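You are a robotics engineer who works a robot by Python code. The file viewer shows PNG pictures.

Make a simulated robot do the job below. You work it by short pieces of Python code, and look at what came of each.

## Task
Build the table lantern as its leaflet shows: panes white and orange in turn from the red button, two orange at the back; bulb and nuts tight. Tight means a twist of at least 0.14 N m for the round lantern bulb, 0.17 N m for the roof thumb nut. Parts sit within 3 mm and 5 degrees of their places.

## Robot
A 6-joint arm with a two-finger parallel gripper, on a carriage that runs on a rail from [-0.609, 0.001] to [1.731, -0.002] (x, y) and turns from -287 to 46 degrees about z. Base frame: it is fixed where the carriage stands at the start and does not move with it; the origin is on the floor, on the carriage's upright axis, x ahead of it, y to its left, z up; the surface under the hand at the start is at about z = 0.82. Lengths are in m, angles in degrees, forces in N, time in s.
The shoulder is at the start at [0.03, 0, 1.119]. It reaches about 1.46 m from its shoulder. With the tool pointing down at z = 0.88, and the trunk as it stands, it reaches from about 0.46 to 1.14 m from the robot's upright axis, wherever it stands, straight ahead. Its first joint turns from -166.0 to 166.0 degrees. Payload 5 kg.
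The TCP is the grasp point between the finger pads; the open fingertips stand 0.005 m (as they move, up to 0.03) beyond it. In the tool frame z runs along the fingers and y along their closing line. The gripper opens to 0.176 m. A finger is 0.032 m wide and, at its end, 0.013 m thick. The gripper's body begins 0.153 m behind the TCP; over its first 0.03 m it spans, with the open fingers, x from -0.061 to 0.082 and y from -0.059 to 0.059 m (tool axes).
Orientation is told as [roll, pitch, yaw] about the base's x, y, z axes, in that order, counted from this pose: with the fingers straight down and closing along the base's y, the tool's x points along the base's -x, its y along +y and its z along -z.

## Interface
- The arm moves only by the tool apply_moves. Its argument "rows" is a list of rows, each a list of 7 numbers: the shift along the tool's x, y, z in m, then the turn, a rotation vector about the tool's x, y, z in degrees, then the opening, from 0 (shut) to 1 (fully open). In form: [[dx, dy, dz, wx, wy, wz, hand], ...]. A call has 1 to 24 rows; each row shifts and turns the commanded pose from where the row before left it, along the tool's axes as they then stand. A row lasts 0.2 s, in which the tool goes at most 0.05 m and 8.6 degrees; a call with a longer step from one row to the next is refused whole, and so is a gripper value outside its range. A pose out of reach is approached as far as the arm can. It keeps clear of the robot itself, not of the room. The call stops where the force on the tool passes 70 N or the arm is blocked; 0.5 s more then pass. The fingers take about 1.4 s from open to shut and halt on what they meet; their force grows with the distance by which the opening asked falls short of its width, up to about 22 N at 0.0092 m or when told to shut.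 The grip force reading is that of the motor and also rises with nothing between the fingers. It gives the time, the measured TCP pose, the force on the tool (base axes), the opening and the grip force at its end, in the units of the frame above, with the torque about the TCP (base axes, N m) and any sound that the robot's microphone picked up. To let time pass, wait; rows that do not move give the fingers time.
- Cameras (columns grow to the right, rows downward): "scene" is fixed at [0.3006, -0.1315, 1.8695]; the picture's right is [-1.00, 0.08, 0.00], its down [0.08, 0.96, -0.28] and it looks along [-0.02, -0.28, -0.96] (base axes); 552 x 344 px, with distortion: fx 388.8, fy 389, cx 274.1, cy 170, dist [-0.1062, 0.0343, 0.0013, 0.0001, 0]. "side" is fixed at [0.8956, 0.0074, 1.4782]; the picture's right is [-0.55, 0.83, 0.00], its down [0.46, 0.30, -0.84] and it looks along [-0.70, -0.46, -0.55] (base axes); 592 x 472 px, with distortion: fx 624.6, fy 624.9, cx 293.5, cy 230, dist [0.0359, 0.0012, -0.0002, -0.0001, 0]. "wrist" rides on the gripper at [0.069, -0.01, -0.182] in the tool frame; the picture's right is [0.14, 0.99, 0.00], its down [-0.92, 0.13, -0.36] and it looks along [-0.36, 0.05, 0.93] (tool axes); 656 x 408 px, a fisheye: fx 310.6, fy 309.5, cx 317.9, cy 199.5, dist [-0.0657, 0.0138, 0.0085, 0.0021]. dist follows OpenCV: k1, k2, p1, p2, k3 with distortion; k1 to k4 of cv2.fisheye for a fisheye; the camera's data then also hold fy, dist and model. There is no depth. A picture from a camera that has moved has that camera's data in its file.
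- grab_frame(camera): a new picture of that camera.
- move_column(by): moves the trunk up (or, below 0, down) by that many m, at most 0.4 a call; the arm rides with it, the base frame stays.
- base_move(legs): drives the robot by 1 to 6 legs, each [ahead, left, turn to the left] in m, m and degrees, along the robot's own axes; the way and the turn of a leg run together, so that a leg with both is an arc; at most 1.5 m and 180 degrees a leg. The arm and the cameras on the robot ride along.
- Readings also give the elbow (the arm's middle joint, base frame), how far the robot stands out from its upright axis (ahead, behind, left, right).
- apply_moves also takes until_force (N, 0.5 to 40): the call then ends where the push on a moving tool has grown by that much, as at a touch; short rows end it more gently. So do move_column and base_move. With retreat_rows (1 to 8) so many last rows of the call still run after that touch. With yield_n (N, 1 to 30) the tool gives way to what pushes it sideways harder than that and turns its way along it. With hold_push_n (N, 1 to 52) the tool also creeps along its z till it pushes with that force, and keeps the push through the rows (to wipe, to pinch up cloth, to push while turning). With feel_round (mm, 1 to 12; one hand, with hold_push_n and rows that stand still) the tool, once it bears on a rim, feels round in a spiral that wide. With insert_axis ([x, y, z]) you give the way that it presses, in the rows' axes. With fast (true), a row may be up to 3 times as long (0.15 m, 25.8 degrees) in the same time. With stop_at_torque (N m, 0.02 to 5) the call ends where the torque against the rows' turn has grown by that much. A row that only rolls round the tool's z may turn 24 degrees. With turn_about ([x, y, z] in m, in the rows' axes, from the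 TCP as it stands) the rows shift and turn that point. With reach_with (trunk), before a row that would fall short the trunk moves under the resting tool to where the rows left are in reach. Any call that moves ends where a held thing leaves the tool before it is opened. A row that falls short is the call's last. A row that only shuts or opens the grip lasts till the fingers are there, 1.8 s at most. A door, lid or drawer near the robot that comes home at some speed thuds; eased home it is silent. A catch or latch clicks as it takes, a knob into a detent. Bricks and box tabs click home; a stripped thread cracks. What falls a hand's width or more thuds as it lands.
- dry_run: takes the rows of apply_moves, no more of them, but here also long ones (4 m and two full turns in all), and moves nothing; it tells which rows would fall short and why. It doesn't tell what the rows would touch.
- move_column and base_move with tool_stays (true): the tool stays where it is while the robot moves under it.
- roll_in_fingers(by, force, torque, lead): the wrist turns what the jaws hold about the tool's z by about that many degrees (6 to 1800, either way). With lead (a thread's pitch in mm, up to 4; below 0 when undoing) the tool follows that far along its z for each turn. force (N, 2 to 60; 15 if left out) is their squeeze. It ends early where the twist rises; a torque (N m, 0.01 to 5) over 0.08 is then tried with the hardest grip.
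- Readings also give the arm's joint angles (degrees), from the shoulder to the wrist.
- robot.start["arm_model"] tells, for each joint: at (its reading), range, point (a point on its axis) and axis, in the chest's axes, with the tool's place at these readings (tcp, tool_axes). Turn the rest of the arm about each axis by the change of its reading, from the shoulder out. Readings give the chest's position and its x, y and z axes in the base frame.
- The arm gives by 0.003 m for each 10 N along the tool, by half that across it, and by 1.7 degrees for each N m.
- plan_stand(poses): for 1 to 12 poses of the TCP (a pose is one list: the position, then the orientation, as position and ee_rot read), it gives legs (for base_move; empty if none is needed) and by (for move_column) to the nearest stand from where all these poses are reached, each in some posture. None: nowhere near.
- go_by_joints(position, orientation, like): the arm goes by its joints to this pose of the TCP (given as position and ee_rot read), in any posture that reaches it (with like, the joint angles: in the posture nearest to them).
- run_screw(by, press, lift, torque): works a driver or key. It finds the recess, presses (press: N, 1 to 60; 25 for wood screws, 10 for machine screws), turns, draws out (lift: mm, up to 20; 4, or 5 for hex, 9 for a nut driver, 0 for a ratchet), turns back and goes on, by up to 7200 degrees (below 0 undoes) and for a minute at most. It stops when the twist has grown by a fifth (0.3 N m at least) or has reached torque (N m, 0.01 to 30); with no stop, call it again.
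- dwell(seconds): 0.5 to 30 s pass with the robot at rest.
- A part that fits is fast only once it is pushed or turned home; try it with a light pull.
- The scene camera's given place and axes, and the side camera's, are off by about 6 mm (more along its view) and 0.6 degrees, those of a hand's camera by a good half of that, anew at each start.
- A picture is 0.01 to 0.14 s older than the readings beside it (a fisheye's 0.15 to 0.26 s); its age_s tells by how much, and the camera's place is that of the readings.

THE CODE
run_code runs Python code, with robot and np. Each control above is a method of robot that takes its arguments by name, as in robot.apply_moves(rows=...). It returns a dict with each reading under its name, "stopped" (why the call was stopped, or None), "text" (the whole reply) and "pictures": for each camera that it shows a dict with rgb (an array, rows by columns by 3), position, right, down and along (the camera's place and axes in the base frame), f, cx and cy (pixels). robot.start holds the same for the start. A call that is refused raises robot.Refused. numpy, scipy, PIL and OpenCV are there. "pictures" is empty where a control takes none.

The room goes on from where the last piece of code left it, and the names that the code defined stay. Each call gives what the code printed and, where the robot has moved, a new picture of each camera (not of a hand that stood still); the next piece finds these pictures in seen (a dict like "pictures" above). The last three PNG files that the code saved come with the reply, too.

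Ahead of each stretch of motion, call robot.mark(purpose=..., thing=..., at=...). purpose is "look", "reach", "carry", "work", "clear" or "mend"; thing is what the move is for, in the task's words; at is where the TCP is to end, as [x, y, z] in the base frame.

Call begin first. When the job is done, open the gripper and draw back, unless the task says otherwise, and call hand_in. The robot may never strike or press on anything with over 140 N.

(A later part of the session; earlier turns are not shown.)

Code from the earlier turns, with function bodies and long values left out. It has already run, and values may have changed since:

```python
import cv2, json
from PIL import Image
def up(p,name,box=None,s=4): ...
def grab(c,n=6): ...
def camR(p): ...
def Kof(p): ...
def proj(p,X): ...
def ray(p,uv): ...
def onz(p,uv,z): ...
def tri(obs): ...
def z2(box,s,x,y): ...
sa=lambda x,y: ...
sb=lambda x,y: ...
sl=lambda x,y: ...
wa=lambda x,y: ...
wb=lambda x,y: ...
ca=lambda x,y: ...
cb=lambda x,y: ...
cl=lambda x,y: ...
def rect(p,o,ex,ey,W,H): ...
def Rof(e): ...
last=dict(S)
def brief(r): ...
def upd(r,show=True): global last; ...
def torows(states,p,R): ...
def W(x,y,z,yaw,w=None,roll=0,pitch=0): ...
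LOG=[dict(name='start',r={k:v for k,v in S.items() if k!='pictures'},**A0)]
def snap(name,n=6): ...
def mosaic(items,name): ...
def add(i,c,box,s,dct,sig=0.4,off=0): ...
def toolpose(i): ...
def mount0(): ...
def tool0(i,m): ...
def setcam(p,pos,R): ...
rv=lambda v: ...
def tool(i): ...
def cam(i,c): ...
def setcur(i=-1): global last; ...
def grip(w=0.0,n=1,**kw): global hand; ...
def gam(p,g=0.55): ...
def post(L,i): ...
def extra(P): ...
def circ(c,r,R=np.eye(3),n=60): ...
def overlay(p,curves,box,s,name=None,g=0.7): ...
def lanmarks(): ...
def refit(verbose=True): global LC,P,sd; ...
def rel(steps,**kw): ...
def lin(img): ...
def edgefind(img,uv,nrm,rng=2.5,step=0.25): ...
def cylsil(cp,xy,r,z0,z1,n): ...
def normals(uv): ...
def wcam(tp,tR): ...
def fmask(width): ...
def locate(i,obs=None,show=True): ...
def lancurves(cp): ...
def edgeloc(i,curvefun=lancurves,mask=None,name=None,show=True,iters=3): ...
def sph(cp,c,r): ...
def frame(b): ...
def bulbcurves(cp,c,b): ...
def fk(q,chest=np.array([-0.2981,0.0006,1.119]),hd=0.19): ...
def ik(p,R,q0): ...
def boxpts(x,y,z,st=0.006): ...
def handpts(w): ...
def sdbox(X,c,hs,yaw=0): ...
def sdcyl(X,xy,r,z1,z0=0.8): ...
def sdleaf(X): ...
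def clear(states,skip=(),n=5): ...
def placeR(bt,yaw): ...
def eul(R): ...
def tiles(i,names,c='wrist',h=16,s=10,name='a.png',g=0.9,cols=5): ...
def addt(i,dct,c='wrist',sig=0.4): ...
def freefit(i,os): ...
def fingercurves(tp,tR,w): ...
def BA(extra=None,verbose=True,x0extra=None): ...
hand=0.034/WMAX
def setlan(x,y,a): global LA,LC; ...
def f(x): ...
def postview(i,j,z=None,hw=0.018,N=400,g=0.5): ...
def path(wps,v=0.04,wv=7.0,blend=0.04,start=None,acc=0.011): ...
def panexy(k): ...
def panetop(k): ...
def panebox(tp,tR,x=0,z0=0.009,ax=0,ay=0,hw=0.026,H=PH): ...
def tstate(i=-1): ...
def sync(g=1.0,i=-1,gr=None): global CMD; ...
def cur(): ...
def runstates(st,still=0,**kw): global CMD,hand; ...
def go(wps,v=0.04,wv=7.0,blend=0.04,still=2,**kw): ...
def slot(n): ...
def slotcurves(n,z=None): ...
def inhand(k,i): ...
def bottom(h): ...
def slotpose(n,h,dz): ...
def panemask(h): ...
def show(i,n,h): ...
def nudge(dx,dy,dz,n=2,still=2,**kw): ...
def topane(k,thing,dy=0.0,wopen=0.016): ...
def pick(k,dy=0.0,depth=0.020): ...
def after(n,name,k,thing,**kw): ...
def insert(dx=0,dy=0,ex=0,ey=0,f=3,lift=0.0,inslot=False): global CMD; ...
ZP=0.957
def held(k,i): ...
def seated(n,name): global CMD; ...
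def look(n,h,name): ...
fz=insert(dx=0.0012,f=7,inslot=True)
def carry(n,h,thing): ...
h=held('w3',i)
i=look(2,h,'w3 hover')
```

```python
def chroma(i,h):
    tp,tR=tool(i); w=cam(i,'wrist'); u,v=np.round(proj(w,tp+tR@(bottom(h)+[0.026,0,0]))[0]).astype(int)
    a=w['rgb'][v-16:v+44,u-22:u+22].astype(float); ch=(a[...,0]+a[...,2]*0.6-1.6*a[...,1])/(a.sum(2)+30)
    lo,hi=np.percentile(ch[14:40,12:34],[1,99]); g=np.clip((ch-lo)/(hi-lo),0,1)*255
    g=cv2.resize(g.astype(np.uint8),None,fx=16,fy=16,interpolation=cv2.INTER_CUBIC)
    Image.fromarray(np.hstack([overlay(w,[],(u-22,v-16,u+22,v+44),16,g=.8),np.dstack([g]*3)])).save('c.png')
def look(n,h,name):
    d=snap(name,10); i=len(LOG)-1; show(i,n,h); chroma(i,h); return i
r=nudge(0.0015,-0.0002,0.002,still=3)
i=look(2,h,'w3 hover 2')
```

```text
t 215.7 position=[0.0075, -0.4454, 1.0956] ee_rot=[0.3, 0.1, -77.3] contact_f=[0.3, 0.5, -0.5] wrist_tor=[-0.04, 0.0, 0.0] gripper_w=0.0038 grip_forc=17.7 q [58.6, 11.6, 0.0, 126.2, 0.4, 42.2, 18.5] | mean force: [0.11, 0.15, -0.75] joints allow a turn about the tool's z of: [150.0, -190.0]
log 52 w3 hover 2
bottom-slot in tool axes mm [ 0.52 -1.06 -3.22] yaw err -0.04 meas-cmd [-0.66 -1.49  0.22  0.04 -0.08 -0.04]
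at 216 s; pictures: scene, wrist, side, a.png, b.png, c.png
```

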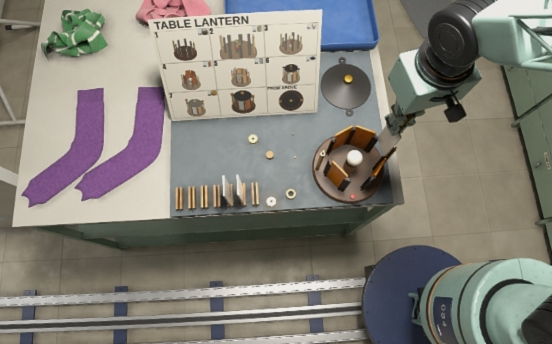

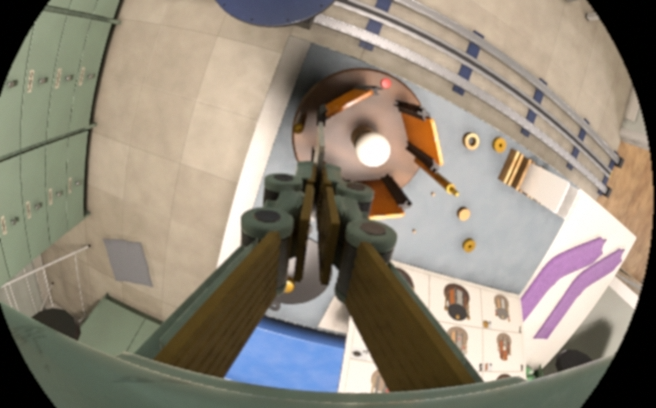

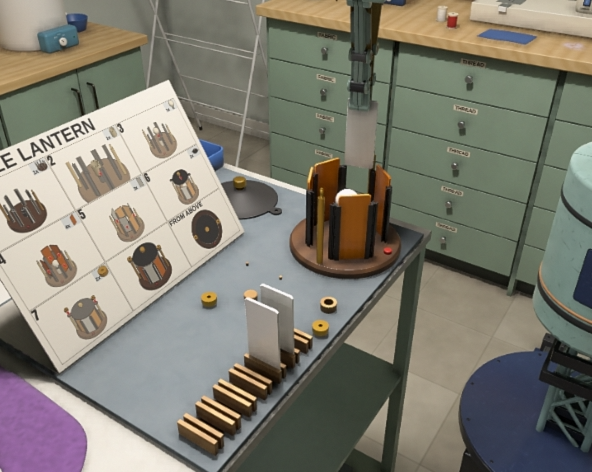

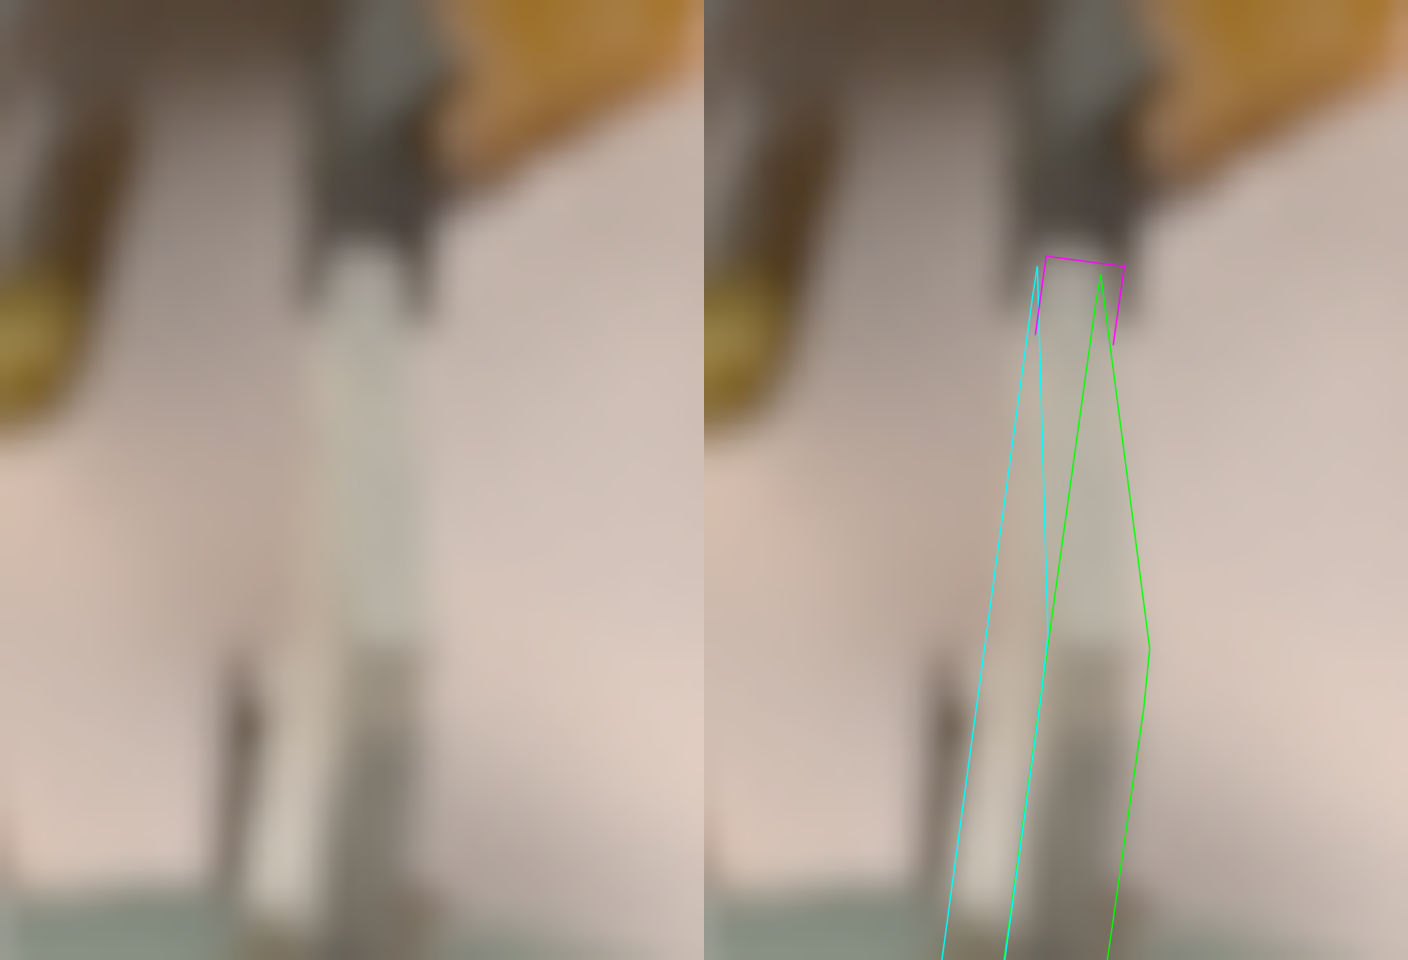

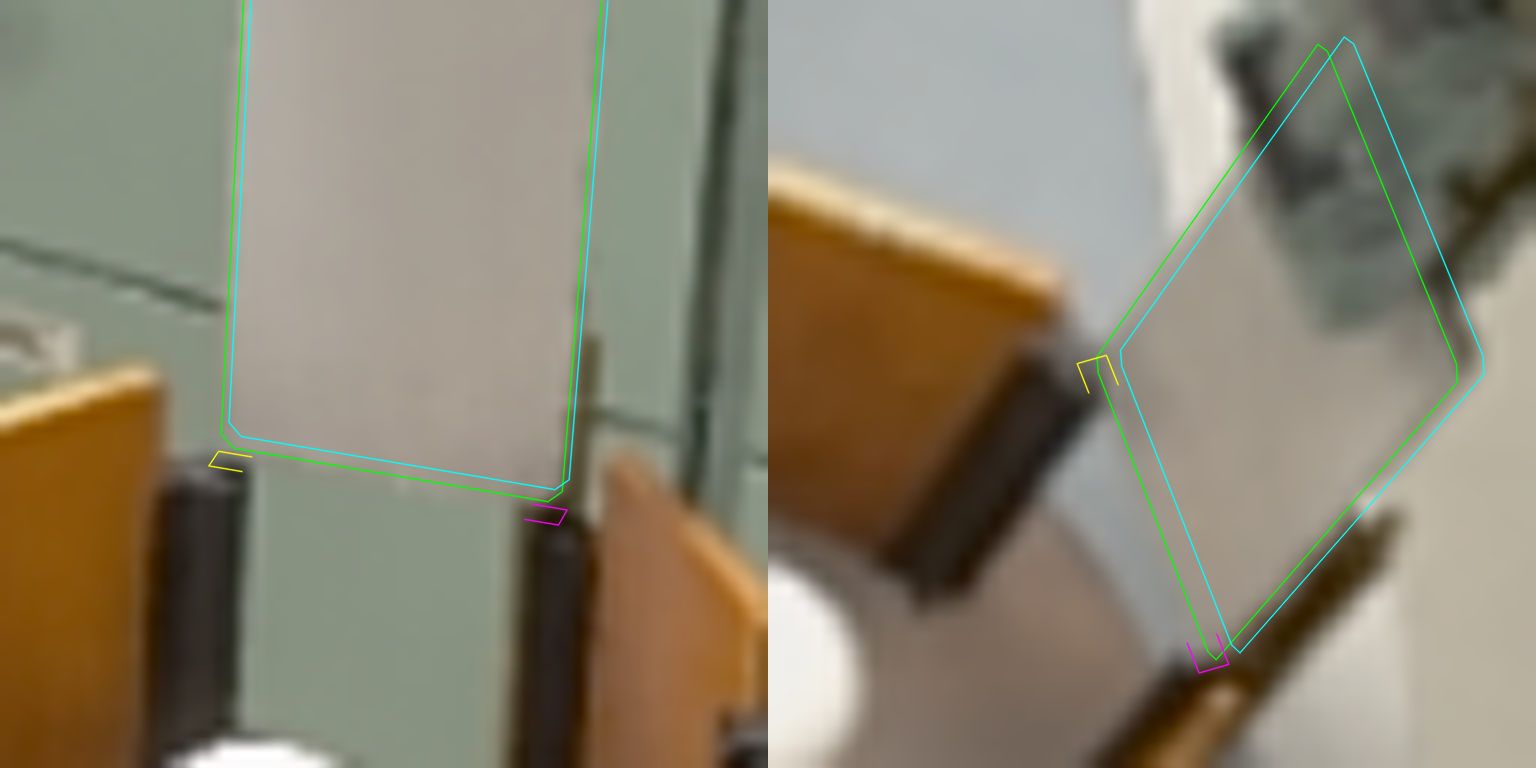

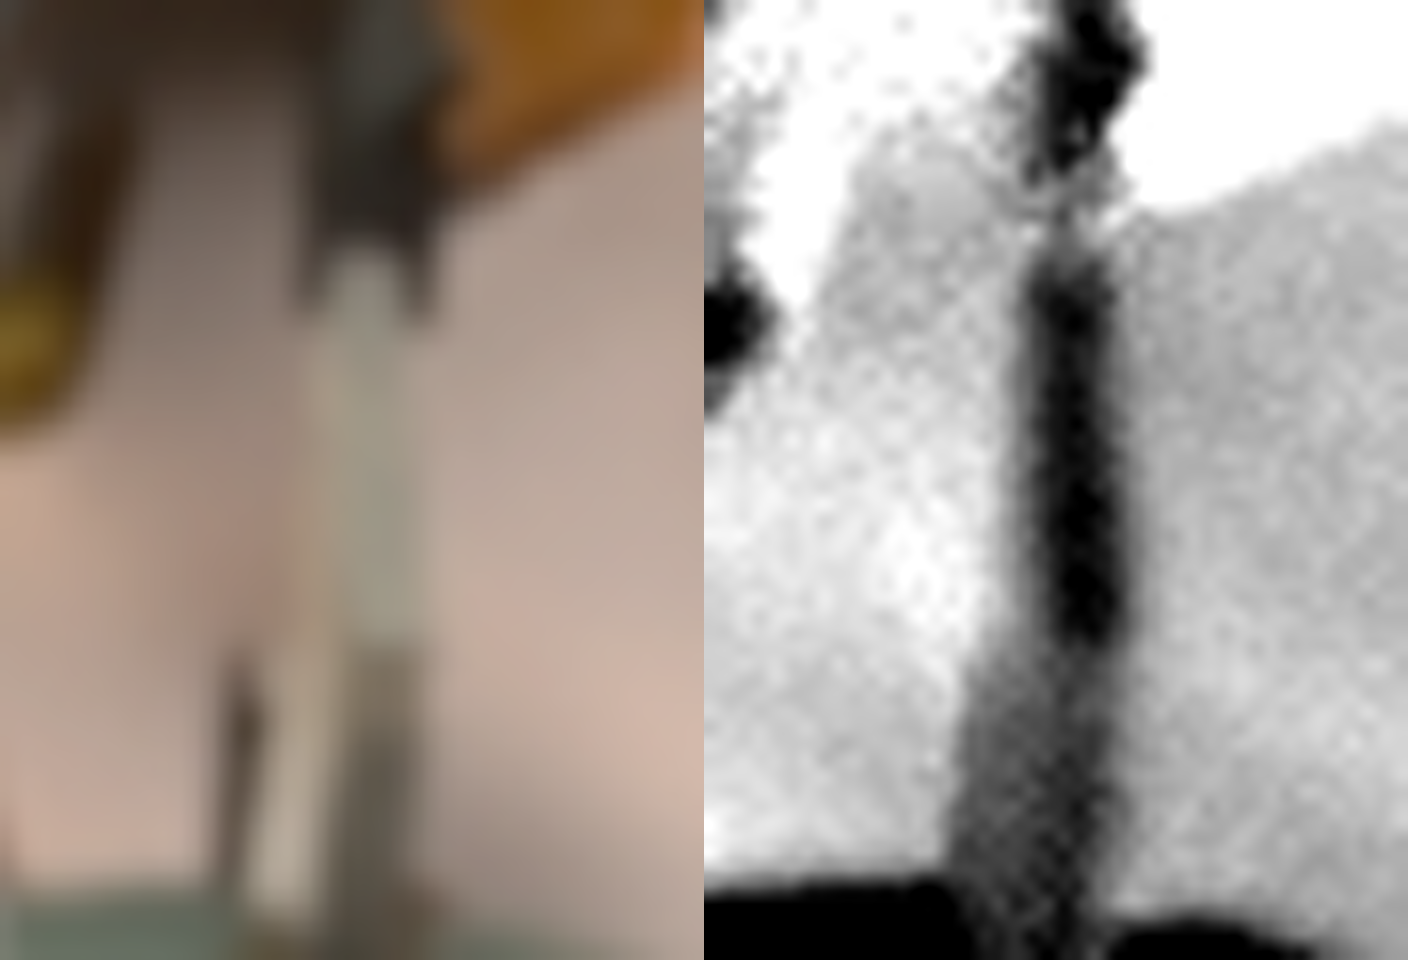

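```python
print(h, cur(), hand)
```

```text
{'x': np.float64(0.0045171810414599), 'z0': np.float64(0.011510471042830832), 'ax': 0.25, 'ay': np.float64(-0.1332706858075065)} [  0.0085  -0.4438   1.095    0.25     0.1333 -77.2426   0.    ] 0.0
at 216 s; pictures: none, as the robot has not moved
```

```python
fz=insert(f=5,ex=-0.0003)
if fz<0.852: after(2,'w3 seated','w2','white pane',dy=-0.004,wopen=0.012)
else: look(2,h,'w3 stuck')
```

```text
t 221.4 position=[0.0082, -0.4451, 0.9847] ee_rot=[0.3, 0.0, -77.3] contact_f=[0.6, -1.4, -0.1] wrist_tor=[-0.04, 0.0, -0.03] gripper_w=0.0038 grip_forc=17.6 q [58.5, 20.1, 0.0, 132.2, 0.6, 27.7, 18.4] | joints allow a turn about the tool's z of: [150.0, -190.0] stopped in row 21: the force on the tool changed by as much as was asked; the commanded pose now lies on the row's line, as far along as the tool got
pane foot z 0.8496804401440605
log 53 w3 seated
meas-cmd mm [-0.1 -0.7  0.5] deg [ 0.08 -0.13 -0.14]
tool-slot [ -3.4592  -0.5127 -27.6184]
t 222.2 position=[0.0076, -0.4436, 0.986] ee_rot=[0.3, 0.0, -77.3] contact_f=[0.0, 0.4, 0.1] wrist_tor=[0.01, 0.05, 0.03] gripper_w=0.0117 grip_forc=0.0 q [58.5, 19.9, 0.0, 132.3, 0.6, 27.7, 18.5] | mean force: [0.08, -0.57, 0.26] joints allow a turn about the tool's z of: [150.0, -190.0]
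clear(mm): [('rods', 2, 0), ('pane2', 4, 0), ('posts', 12, 0), ('pane3', 13, 0), ('w2', 15, 14)] of 15
t 225.7 position=[0.3666, -0.3703, 1.0005] ee_rot=[0.0, -0.2, -89.7] contact_f=[0.2, 0.1, -0.2] wrist_tor=[-0.02, 0.01, 0.01] gripper_w=0.0145 grip_forc=0.1 q [30.5, 31.8, 0.0, 105.3, -0.1, 42.7, 59.5] | joints allow a turn about the tool's z of: [110.0, -230.0]
log 54 over w2
meas-cmd mm [-1.2  1.8  2.9] deg [ 0.18 -0.15  0.21]
hover err [-1.162   1.8033]
at 226 s; pictures: scene, wrist, side, b.png, c.png
```

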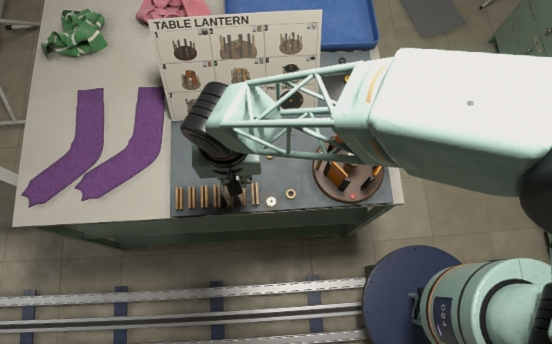

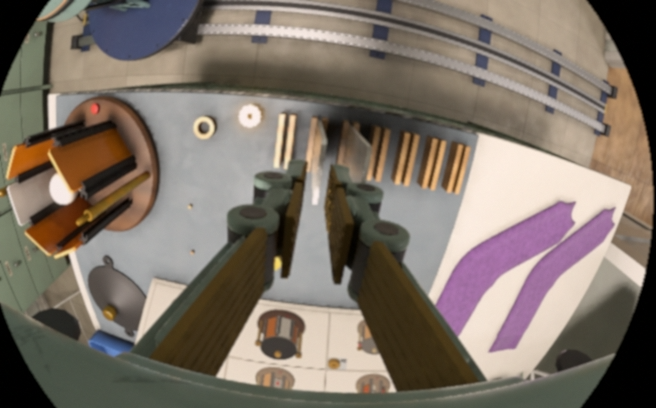

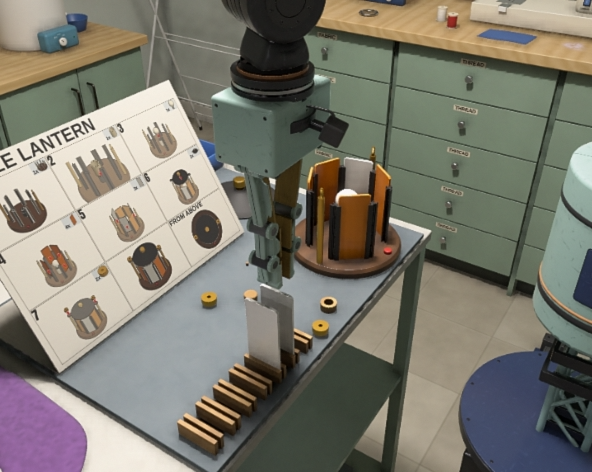

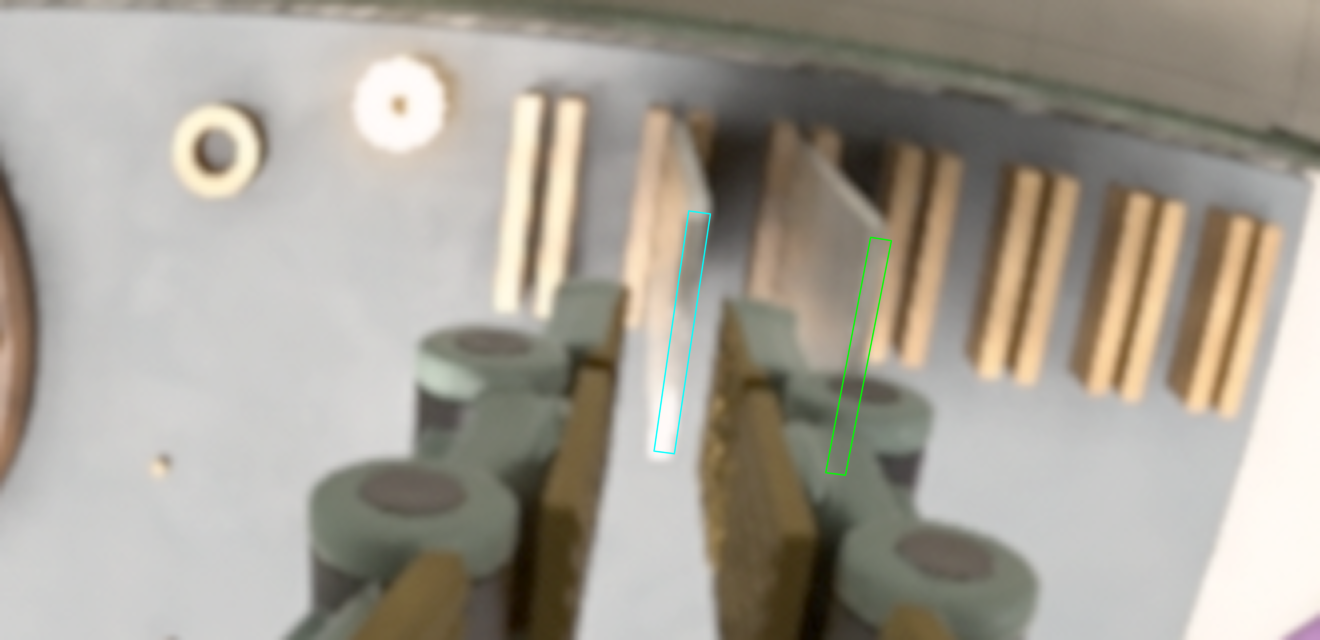

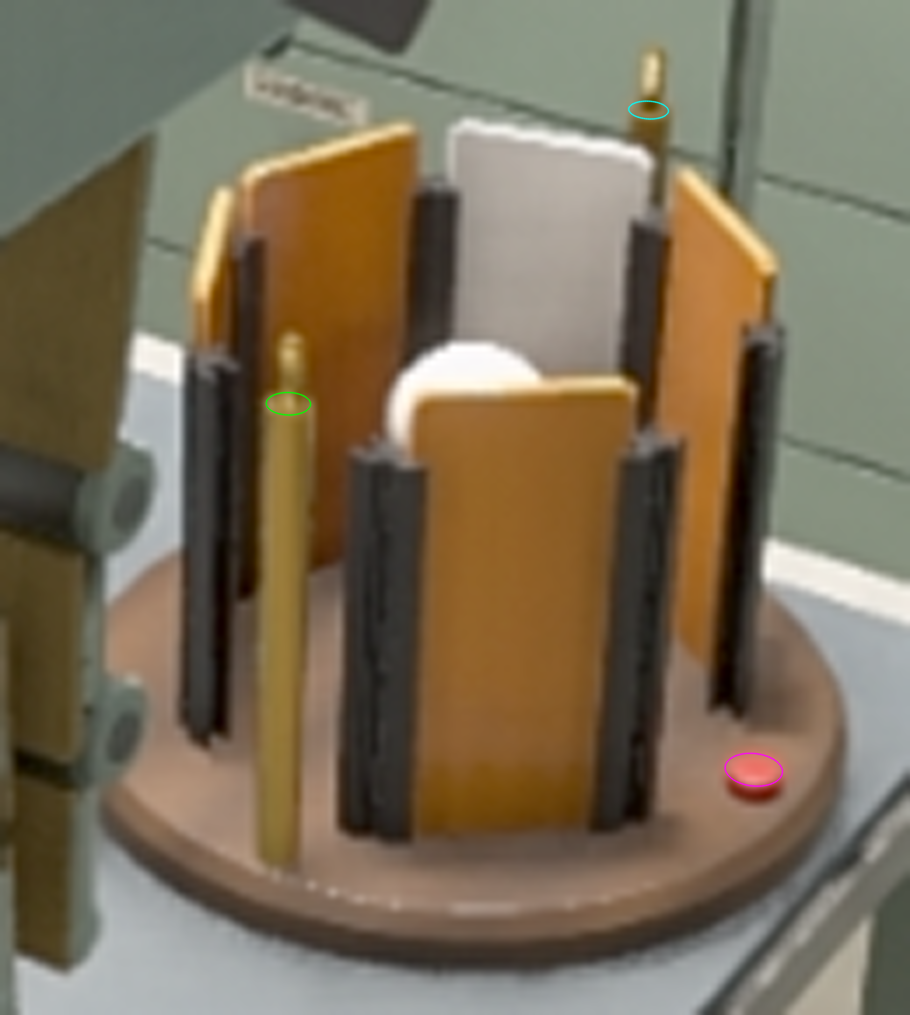

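```python
i=pick('w2',dy=-0.004,depth=0.016); h=held('w2',i); carry(5,h,'white pane'); look(5,h,'w2 hover')
```

```text
t 227.0 position=[0.3683, -0.3702, 0.9672] ee_rot=[0.0, -0.2, -89.7] contact_f=[-0.7, 0.5, -0.7] wrist_tor=[-0.01, 0.02, 0.02] gripper_w=0.0145 grip_forc=0.0 q [30.5, 33.9, 0.0, 106.3, 0.0, 39.6, 59.4] | joints allow a turn about the tool's z of: [110.0, -230.0]
t 227.7 position=[0.3681, -0.3703, 0.9673] ee_rot=[0.0, -0.2, -89.8] contact_f=[0.6, 0.4, 0.0] wrist_tor=[-0.01, 0.04, 0.02] gripper_w=0.0041 grip_forc=17.5 q [30.5, 33.9, 0.0, 106.3, -0.1, 39.7, 59.5] | mean force: [-0.32, 0.25, 0.22] joints allow a turn about the tool's z of: [110.0, -230.0]
log 55 grip w2
meas-cmd mm [0.9 0.5 0.5] deg [ 0.11 -0.2   0.16]
{'x': np.float64(0.0035235310392250103), 'z0': np.float64(0.012209183057673862), 'ax': 0.25, 'ay': np.float64(0.3975876916787353)}
t 231.0 position=[0.1339, -0.4448, 1.1261] ee_rot=[0.3, -0.4, -102.9] contact_f=[0.3, 0.1, -0.9] wrist_tor=[-0.02, -0.07, -0.01] gripper_w=0.0041 grip_forc=17.7 q [48.1, 15.2, 0.0, 115.9, -0.3, 48.4, 55.2] | joints allow a turn about the tool's z of: [110.0, -220.0]
log 56 mid
meas-cmd mm [ 1.  -0.5  0.9] deg [ 0.02 -0.05  0.09]
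t 232.4 position=[0.1333, -0.4448, 1.0972] ee_rot=[0.3, -0.4, -102.9] contact_f=[-0.3, 0.1, -0.2] wrist_tor=[0.0, 0.0, 0.0] gripper_w=0.0041 grip_forc=18.5 q [48.1, 16.7, 0.0, 117.8, -0.3, 45.1, 55.1] | mean force: [-0.02, 0.01, -0.18] joints allow a turn about the tool's z of: [110.0, -220.0]
log 57 w2 hover
bottom-slot in tool axes mm [-0.22  0.45 -4.4 ] yaw err -0.01 meas-cmd [ 0.17 -0.72 -0.59  0.04 -0.01 -0.01]
at 232 s; pictures: scene, wrist, side, a.png, b.png, c.png
```

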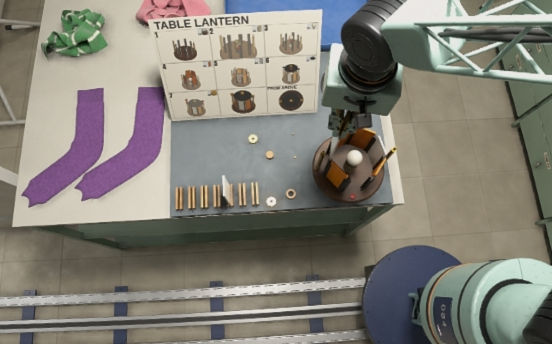

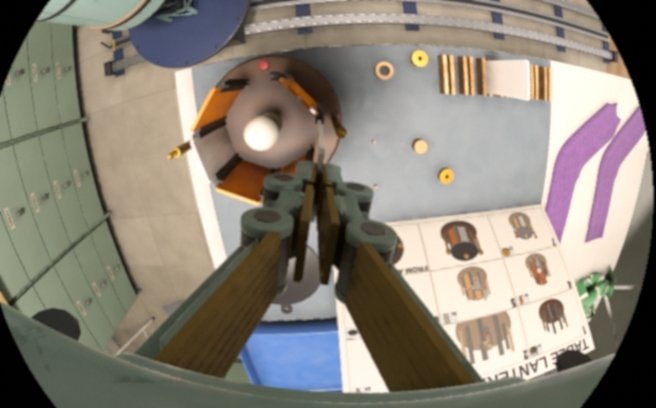

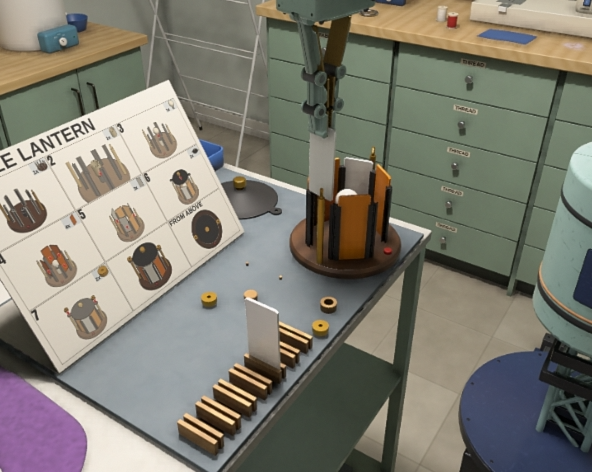

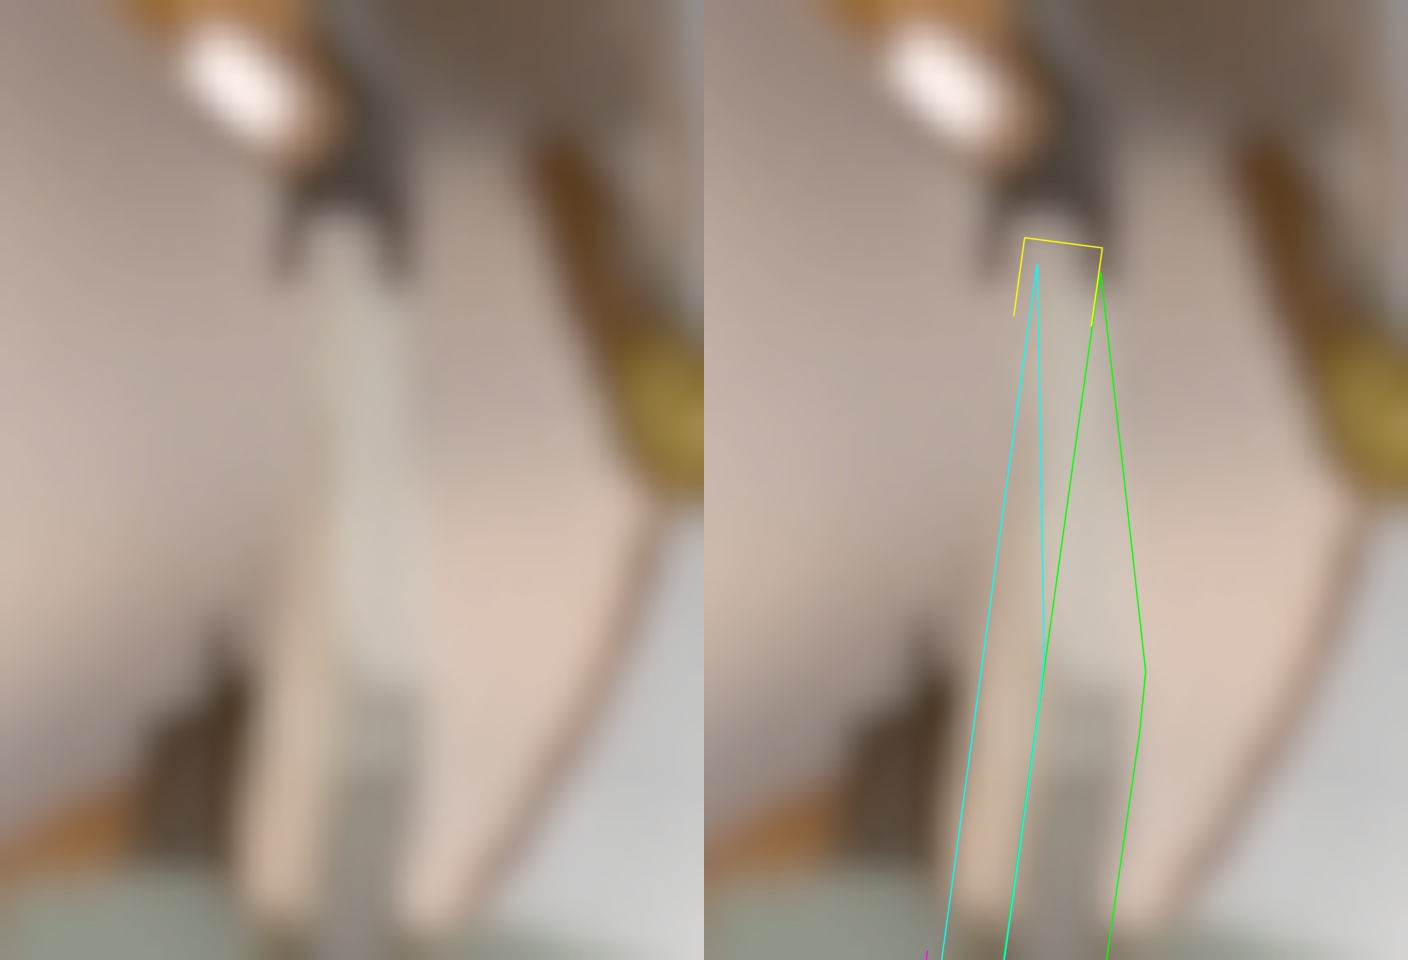

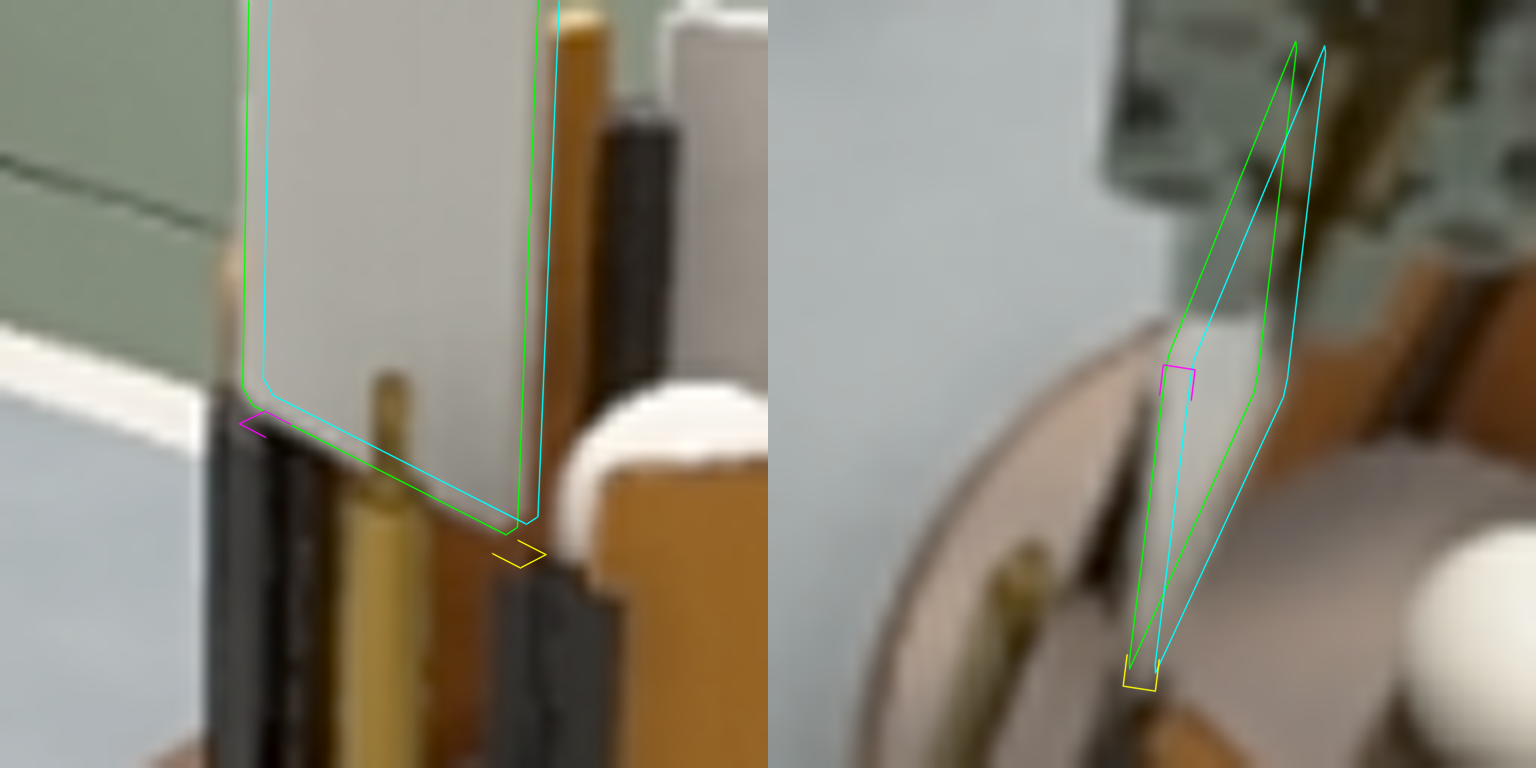

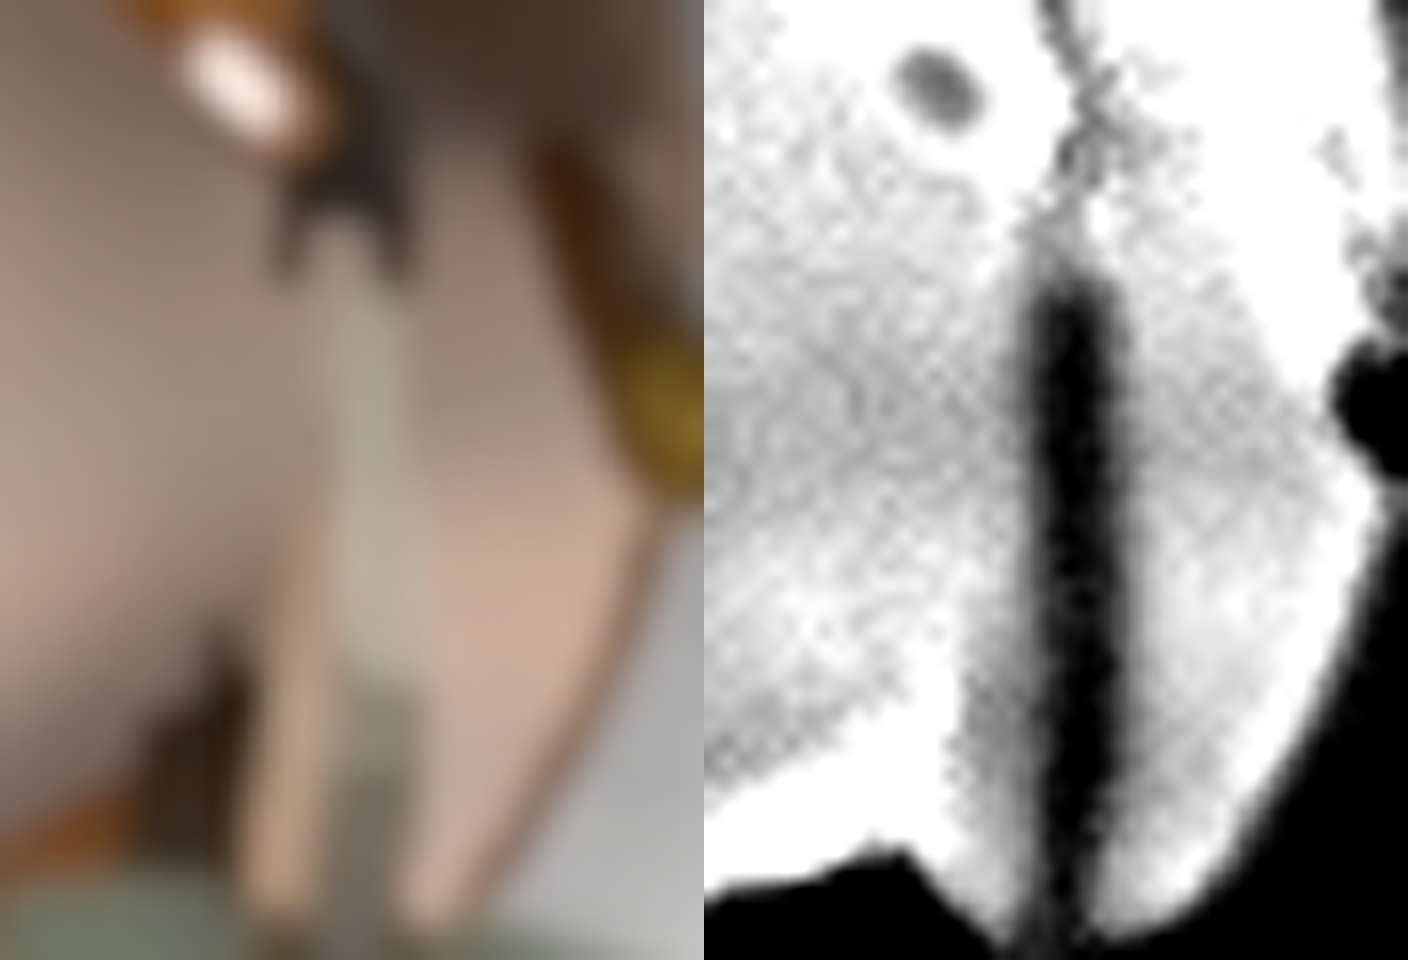

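```python
nudge(0.0010,-0.0011,0.0015,still=3); look(5,h,'w2 hover2')
```

```text
t 233.5 position=[0.1313, -0.443, 1.0961] ee_rot=[0.2, -0.4, -102.9] contact_f=[-0.3, 0.3, 0.2] wrist_tor=[-0.02, -0.01, 0.0] gripper_w=0.0041 grip_forc=17.3 q [48.1, 16.6, 0.0, 118.2, -0.3, 44.8, 55.2] | mean force: [-0.27, -0.02, -0.47] joints allow a turn about the tool's z of: [110.0, -220.0]
log 58 w2 hover2
bottom-slot in tool axes mm [ 1.25 -1.51 -3.31] yaw err 0.02 meas-cmd [-0.54 -0.12 -0.19  0.03  0.    0.02]
at 234 s; pictures: scene, wrist, side, a.png, b.png, c.png
```

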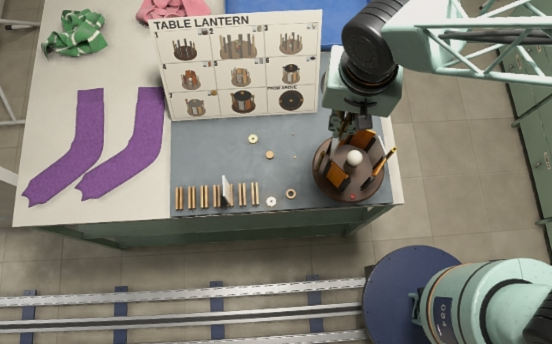

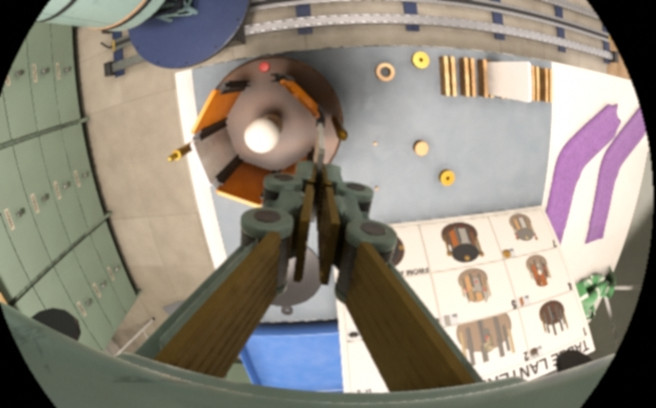

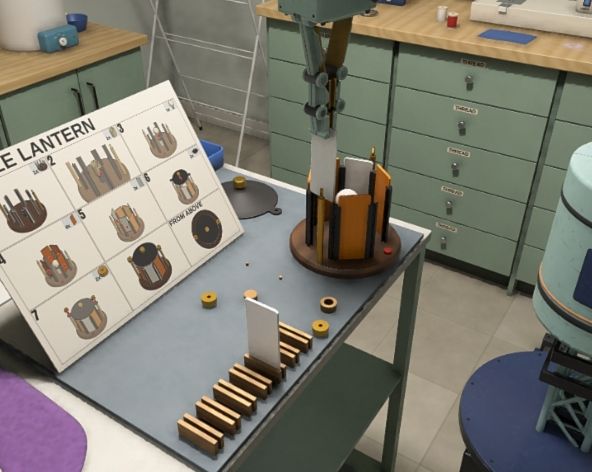

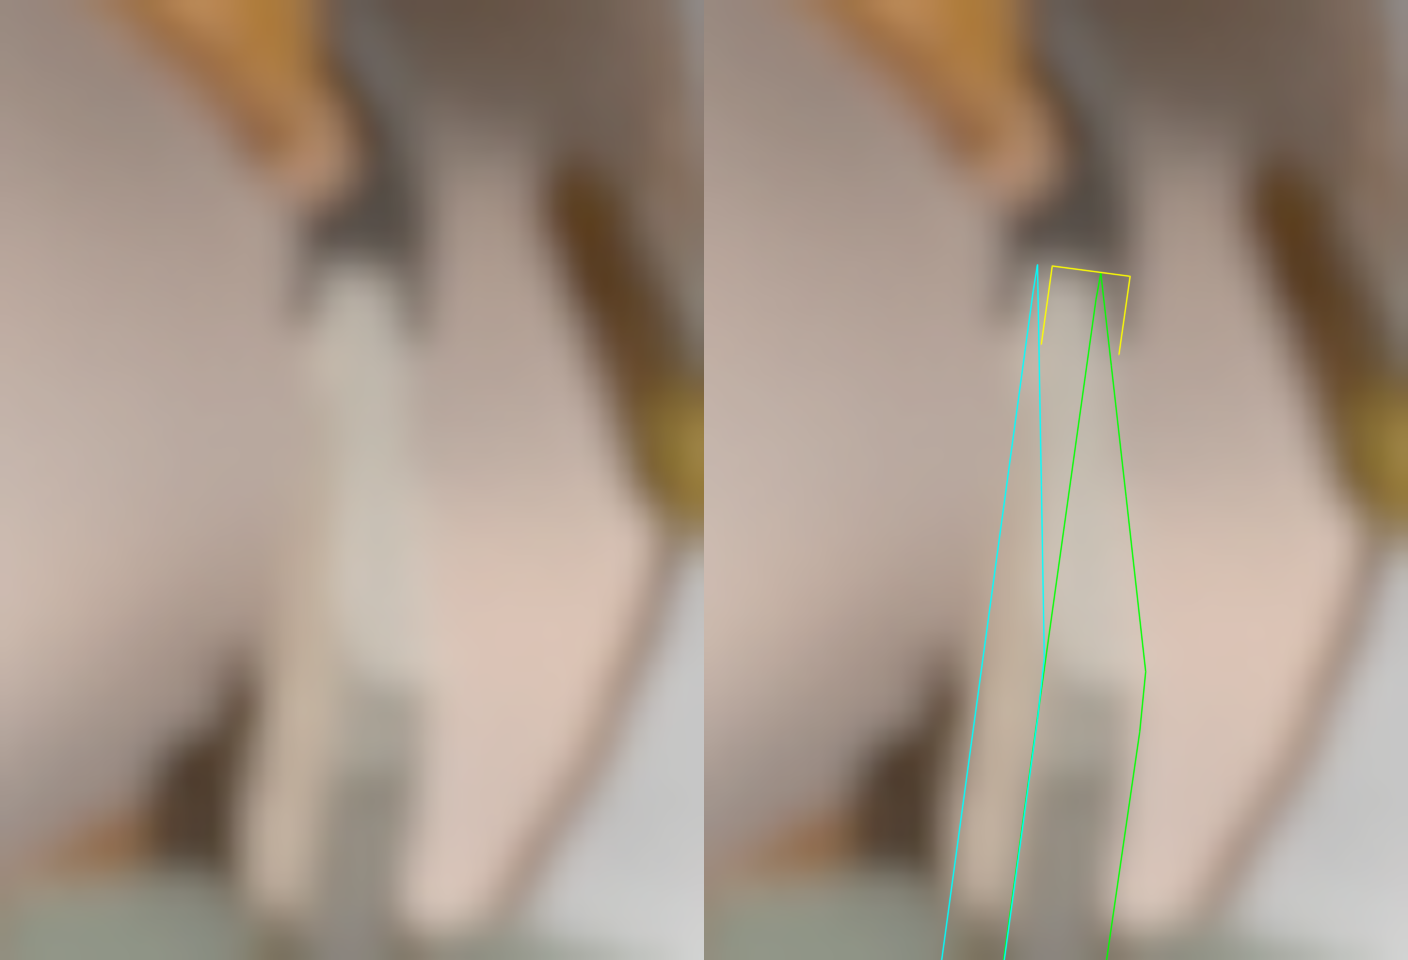

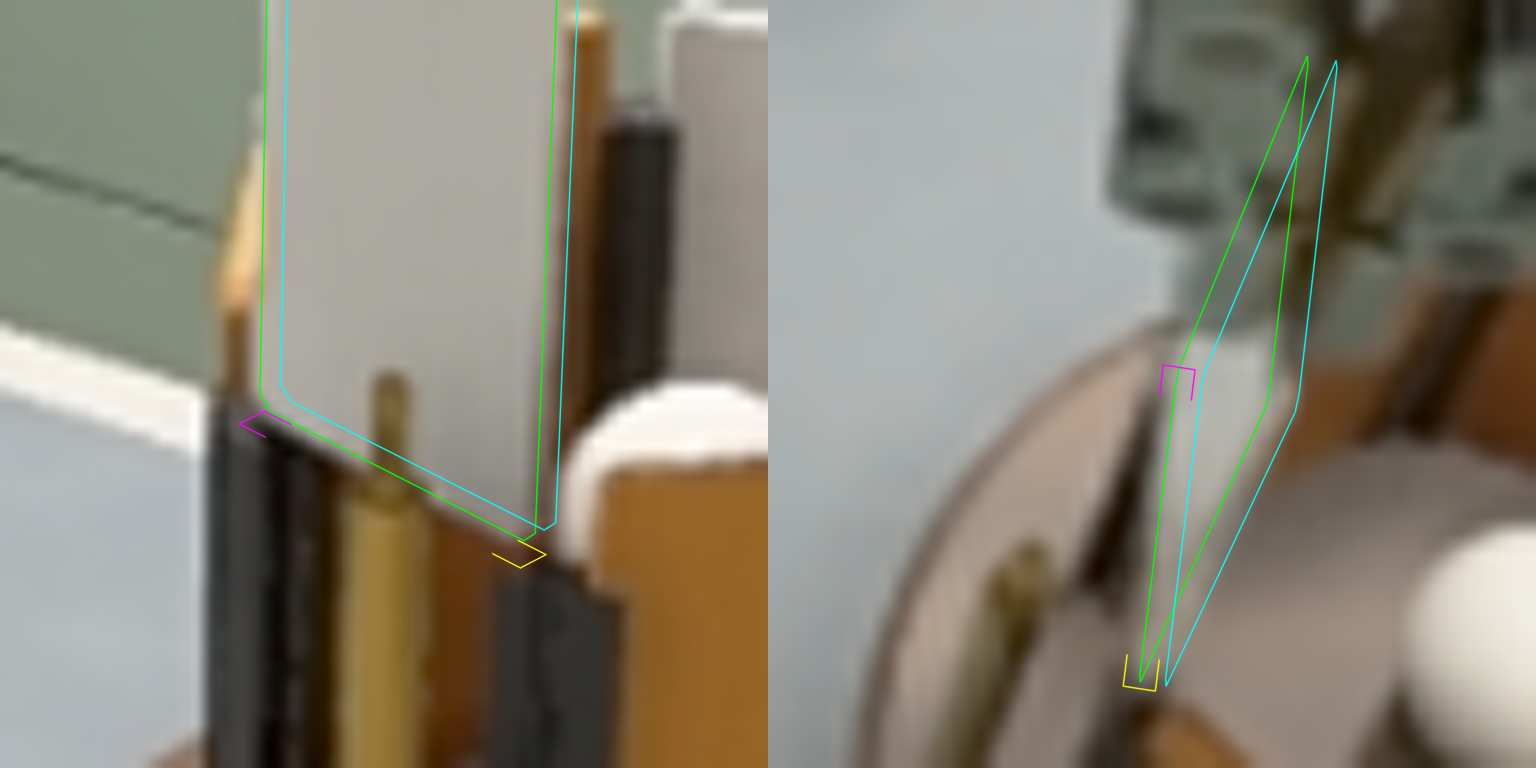

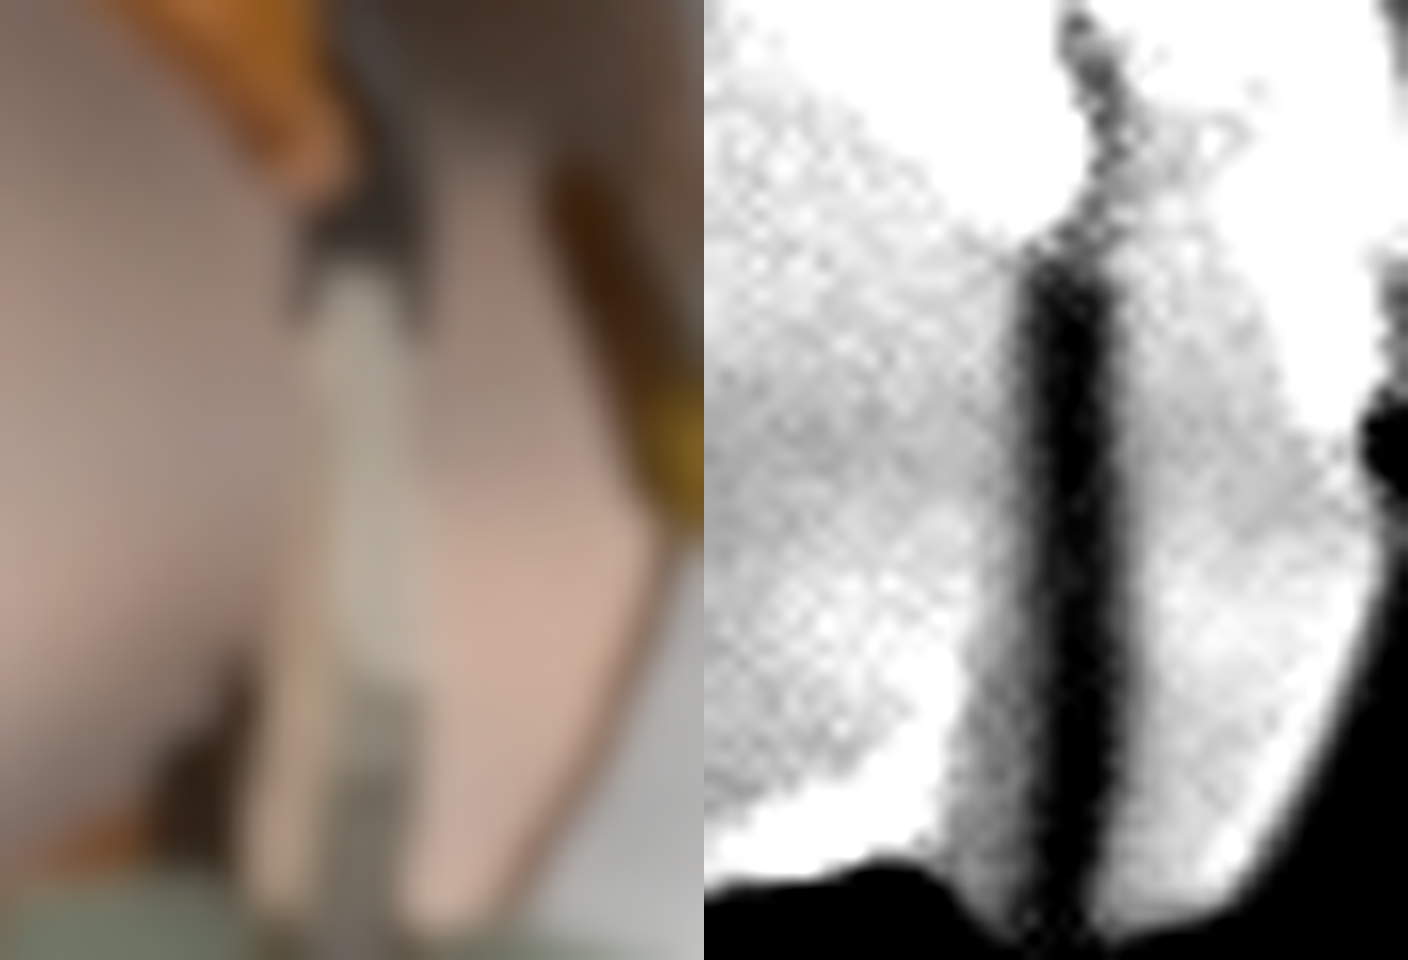

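```python
fz=insert(dx=-0.0007,dy=0.0002,f=5)
if fz<0.852: after(5,'w2 seated','w1','white pane',dy=0.0,wopen=0.012)
else: look(5,h,'w2 stuck')
```

```text
t 239.7 position=[0.1322, -0.4438, 0.9848] ee_rot=[0.2, -0.3, -103.0] contact_f=[-1.3, 0.6, 0.6] wrist_tor=[0.02, 0.03, -0.02] gripper_w=0.0041 grip_forc=17.1 q [48.1, 24.3, 0.0, 123.6, -0.3, 31.8, 55.2] | joints allow a turn about the tool's z of: [110.0, -220.0] stopped in row 23: the force on the tool changed by as much as was asked; the commanded pose now lies on the row's line, as far along as the tool got
pane foot z 0.8491191881033947
log 59 w2 seated
meas-cmd mm [ 0.3 -0.3 -0.3] deg [-0.04  0.14 -0.02]
tool-slot [ -2.8037  -0.5854 -27.6126]
t 240.2 position=[0.1321, -0.4437, 0.9847] ee_rot=[0.2, -0.4, -102.9] contact_f=[0.3, -0.3, 0.1] wrist_tor=[0.02, 0.01, 0.01] gripper_w=0.0122 grip_forc=0.1 q [48.1, 24.3, 0.0, 123.6, -0.3, 31.7, 55.3] | mean force: [-0.18, 0.34, 0.39] joints allow a turn about the tool's z of: [110.0, -220.0]
clear(mm): [('rods', 2, 0), ('pane5', 3, 0), ('posts', 13, 0), ('pane4', 14, 0), ('w1', 15, 12)] of 13
t 243.4 position=[0.4008, -0.3679, 0.9986] ee_rot=[-0.2, 0.1, -90.2] contact_f=[-0.3, 0.3, 0.1] wrist_tor=[0.0, -0.02, 0.0] gripper_w=0.015 grip_forc=0.1 q [29.1, 34.0, 0.0, 100.9, 0.0, 45.4, 61.3] | joints allow a turn about the tool's z of: [110.0, -230.0]
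log 60 over w1
meas-cmd mm [-0.5  0.3  1.2] deg [-0.17  0.11 -0.17]
hover err [-0.5     0.2576]
at 243 s; pictures: scene, wrist, side, b.png, c.png
```

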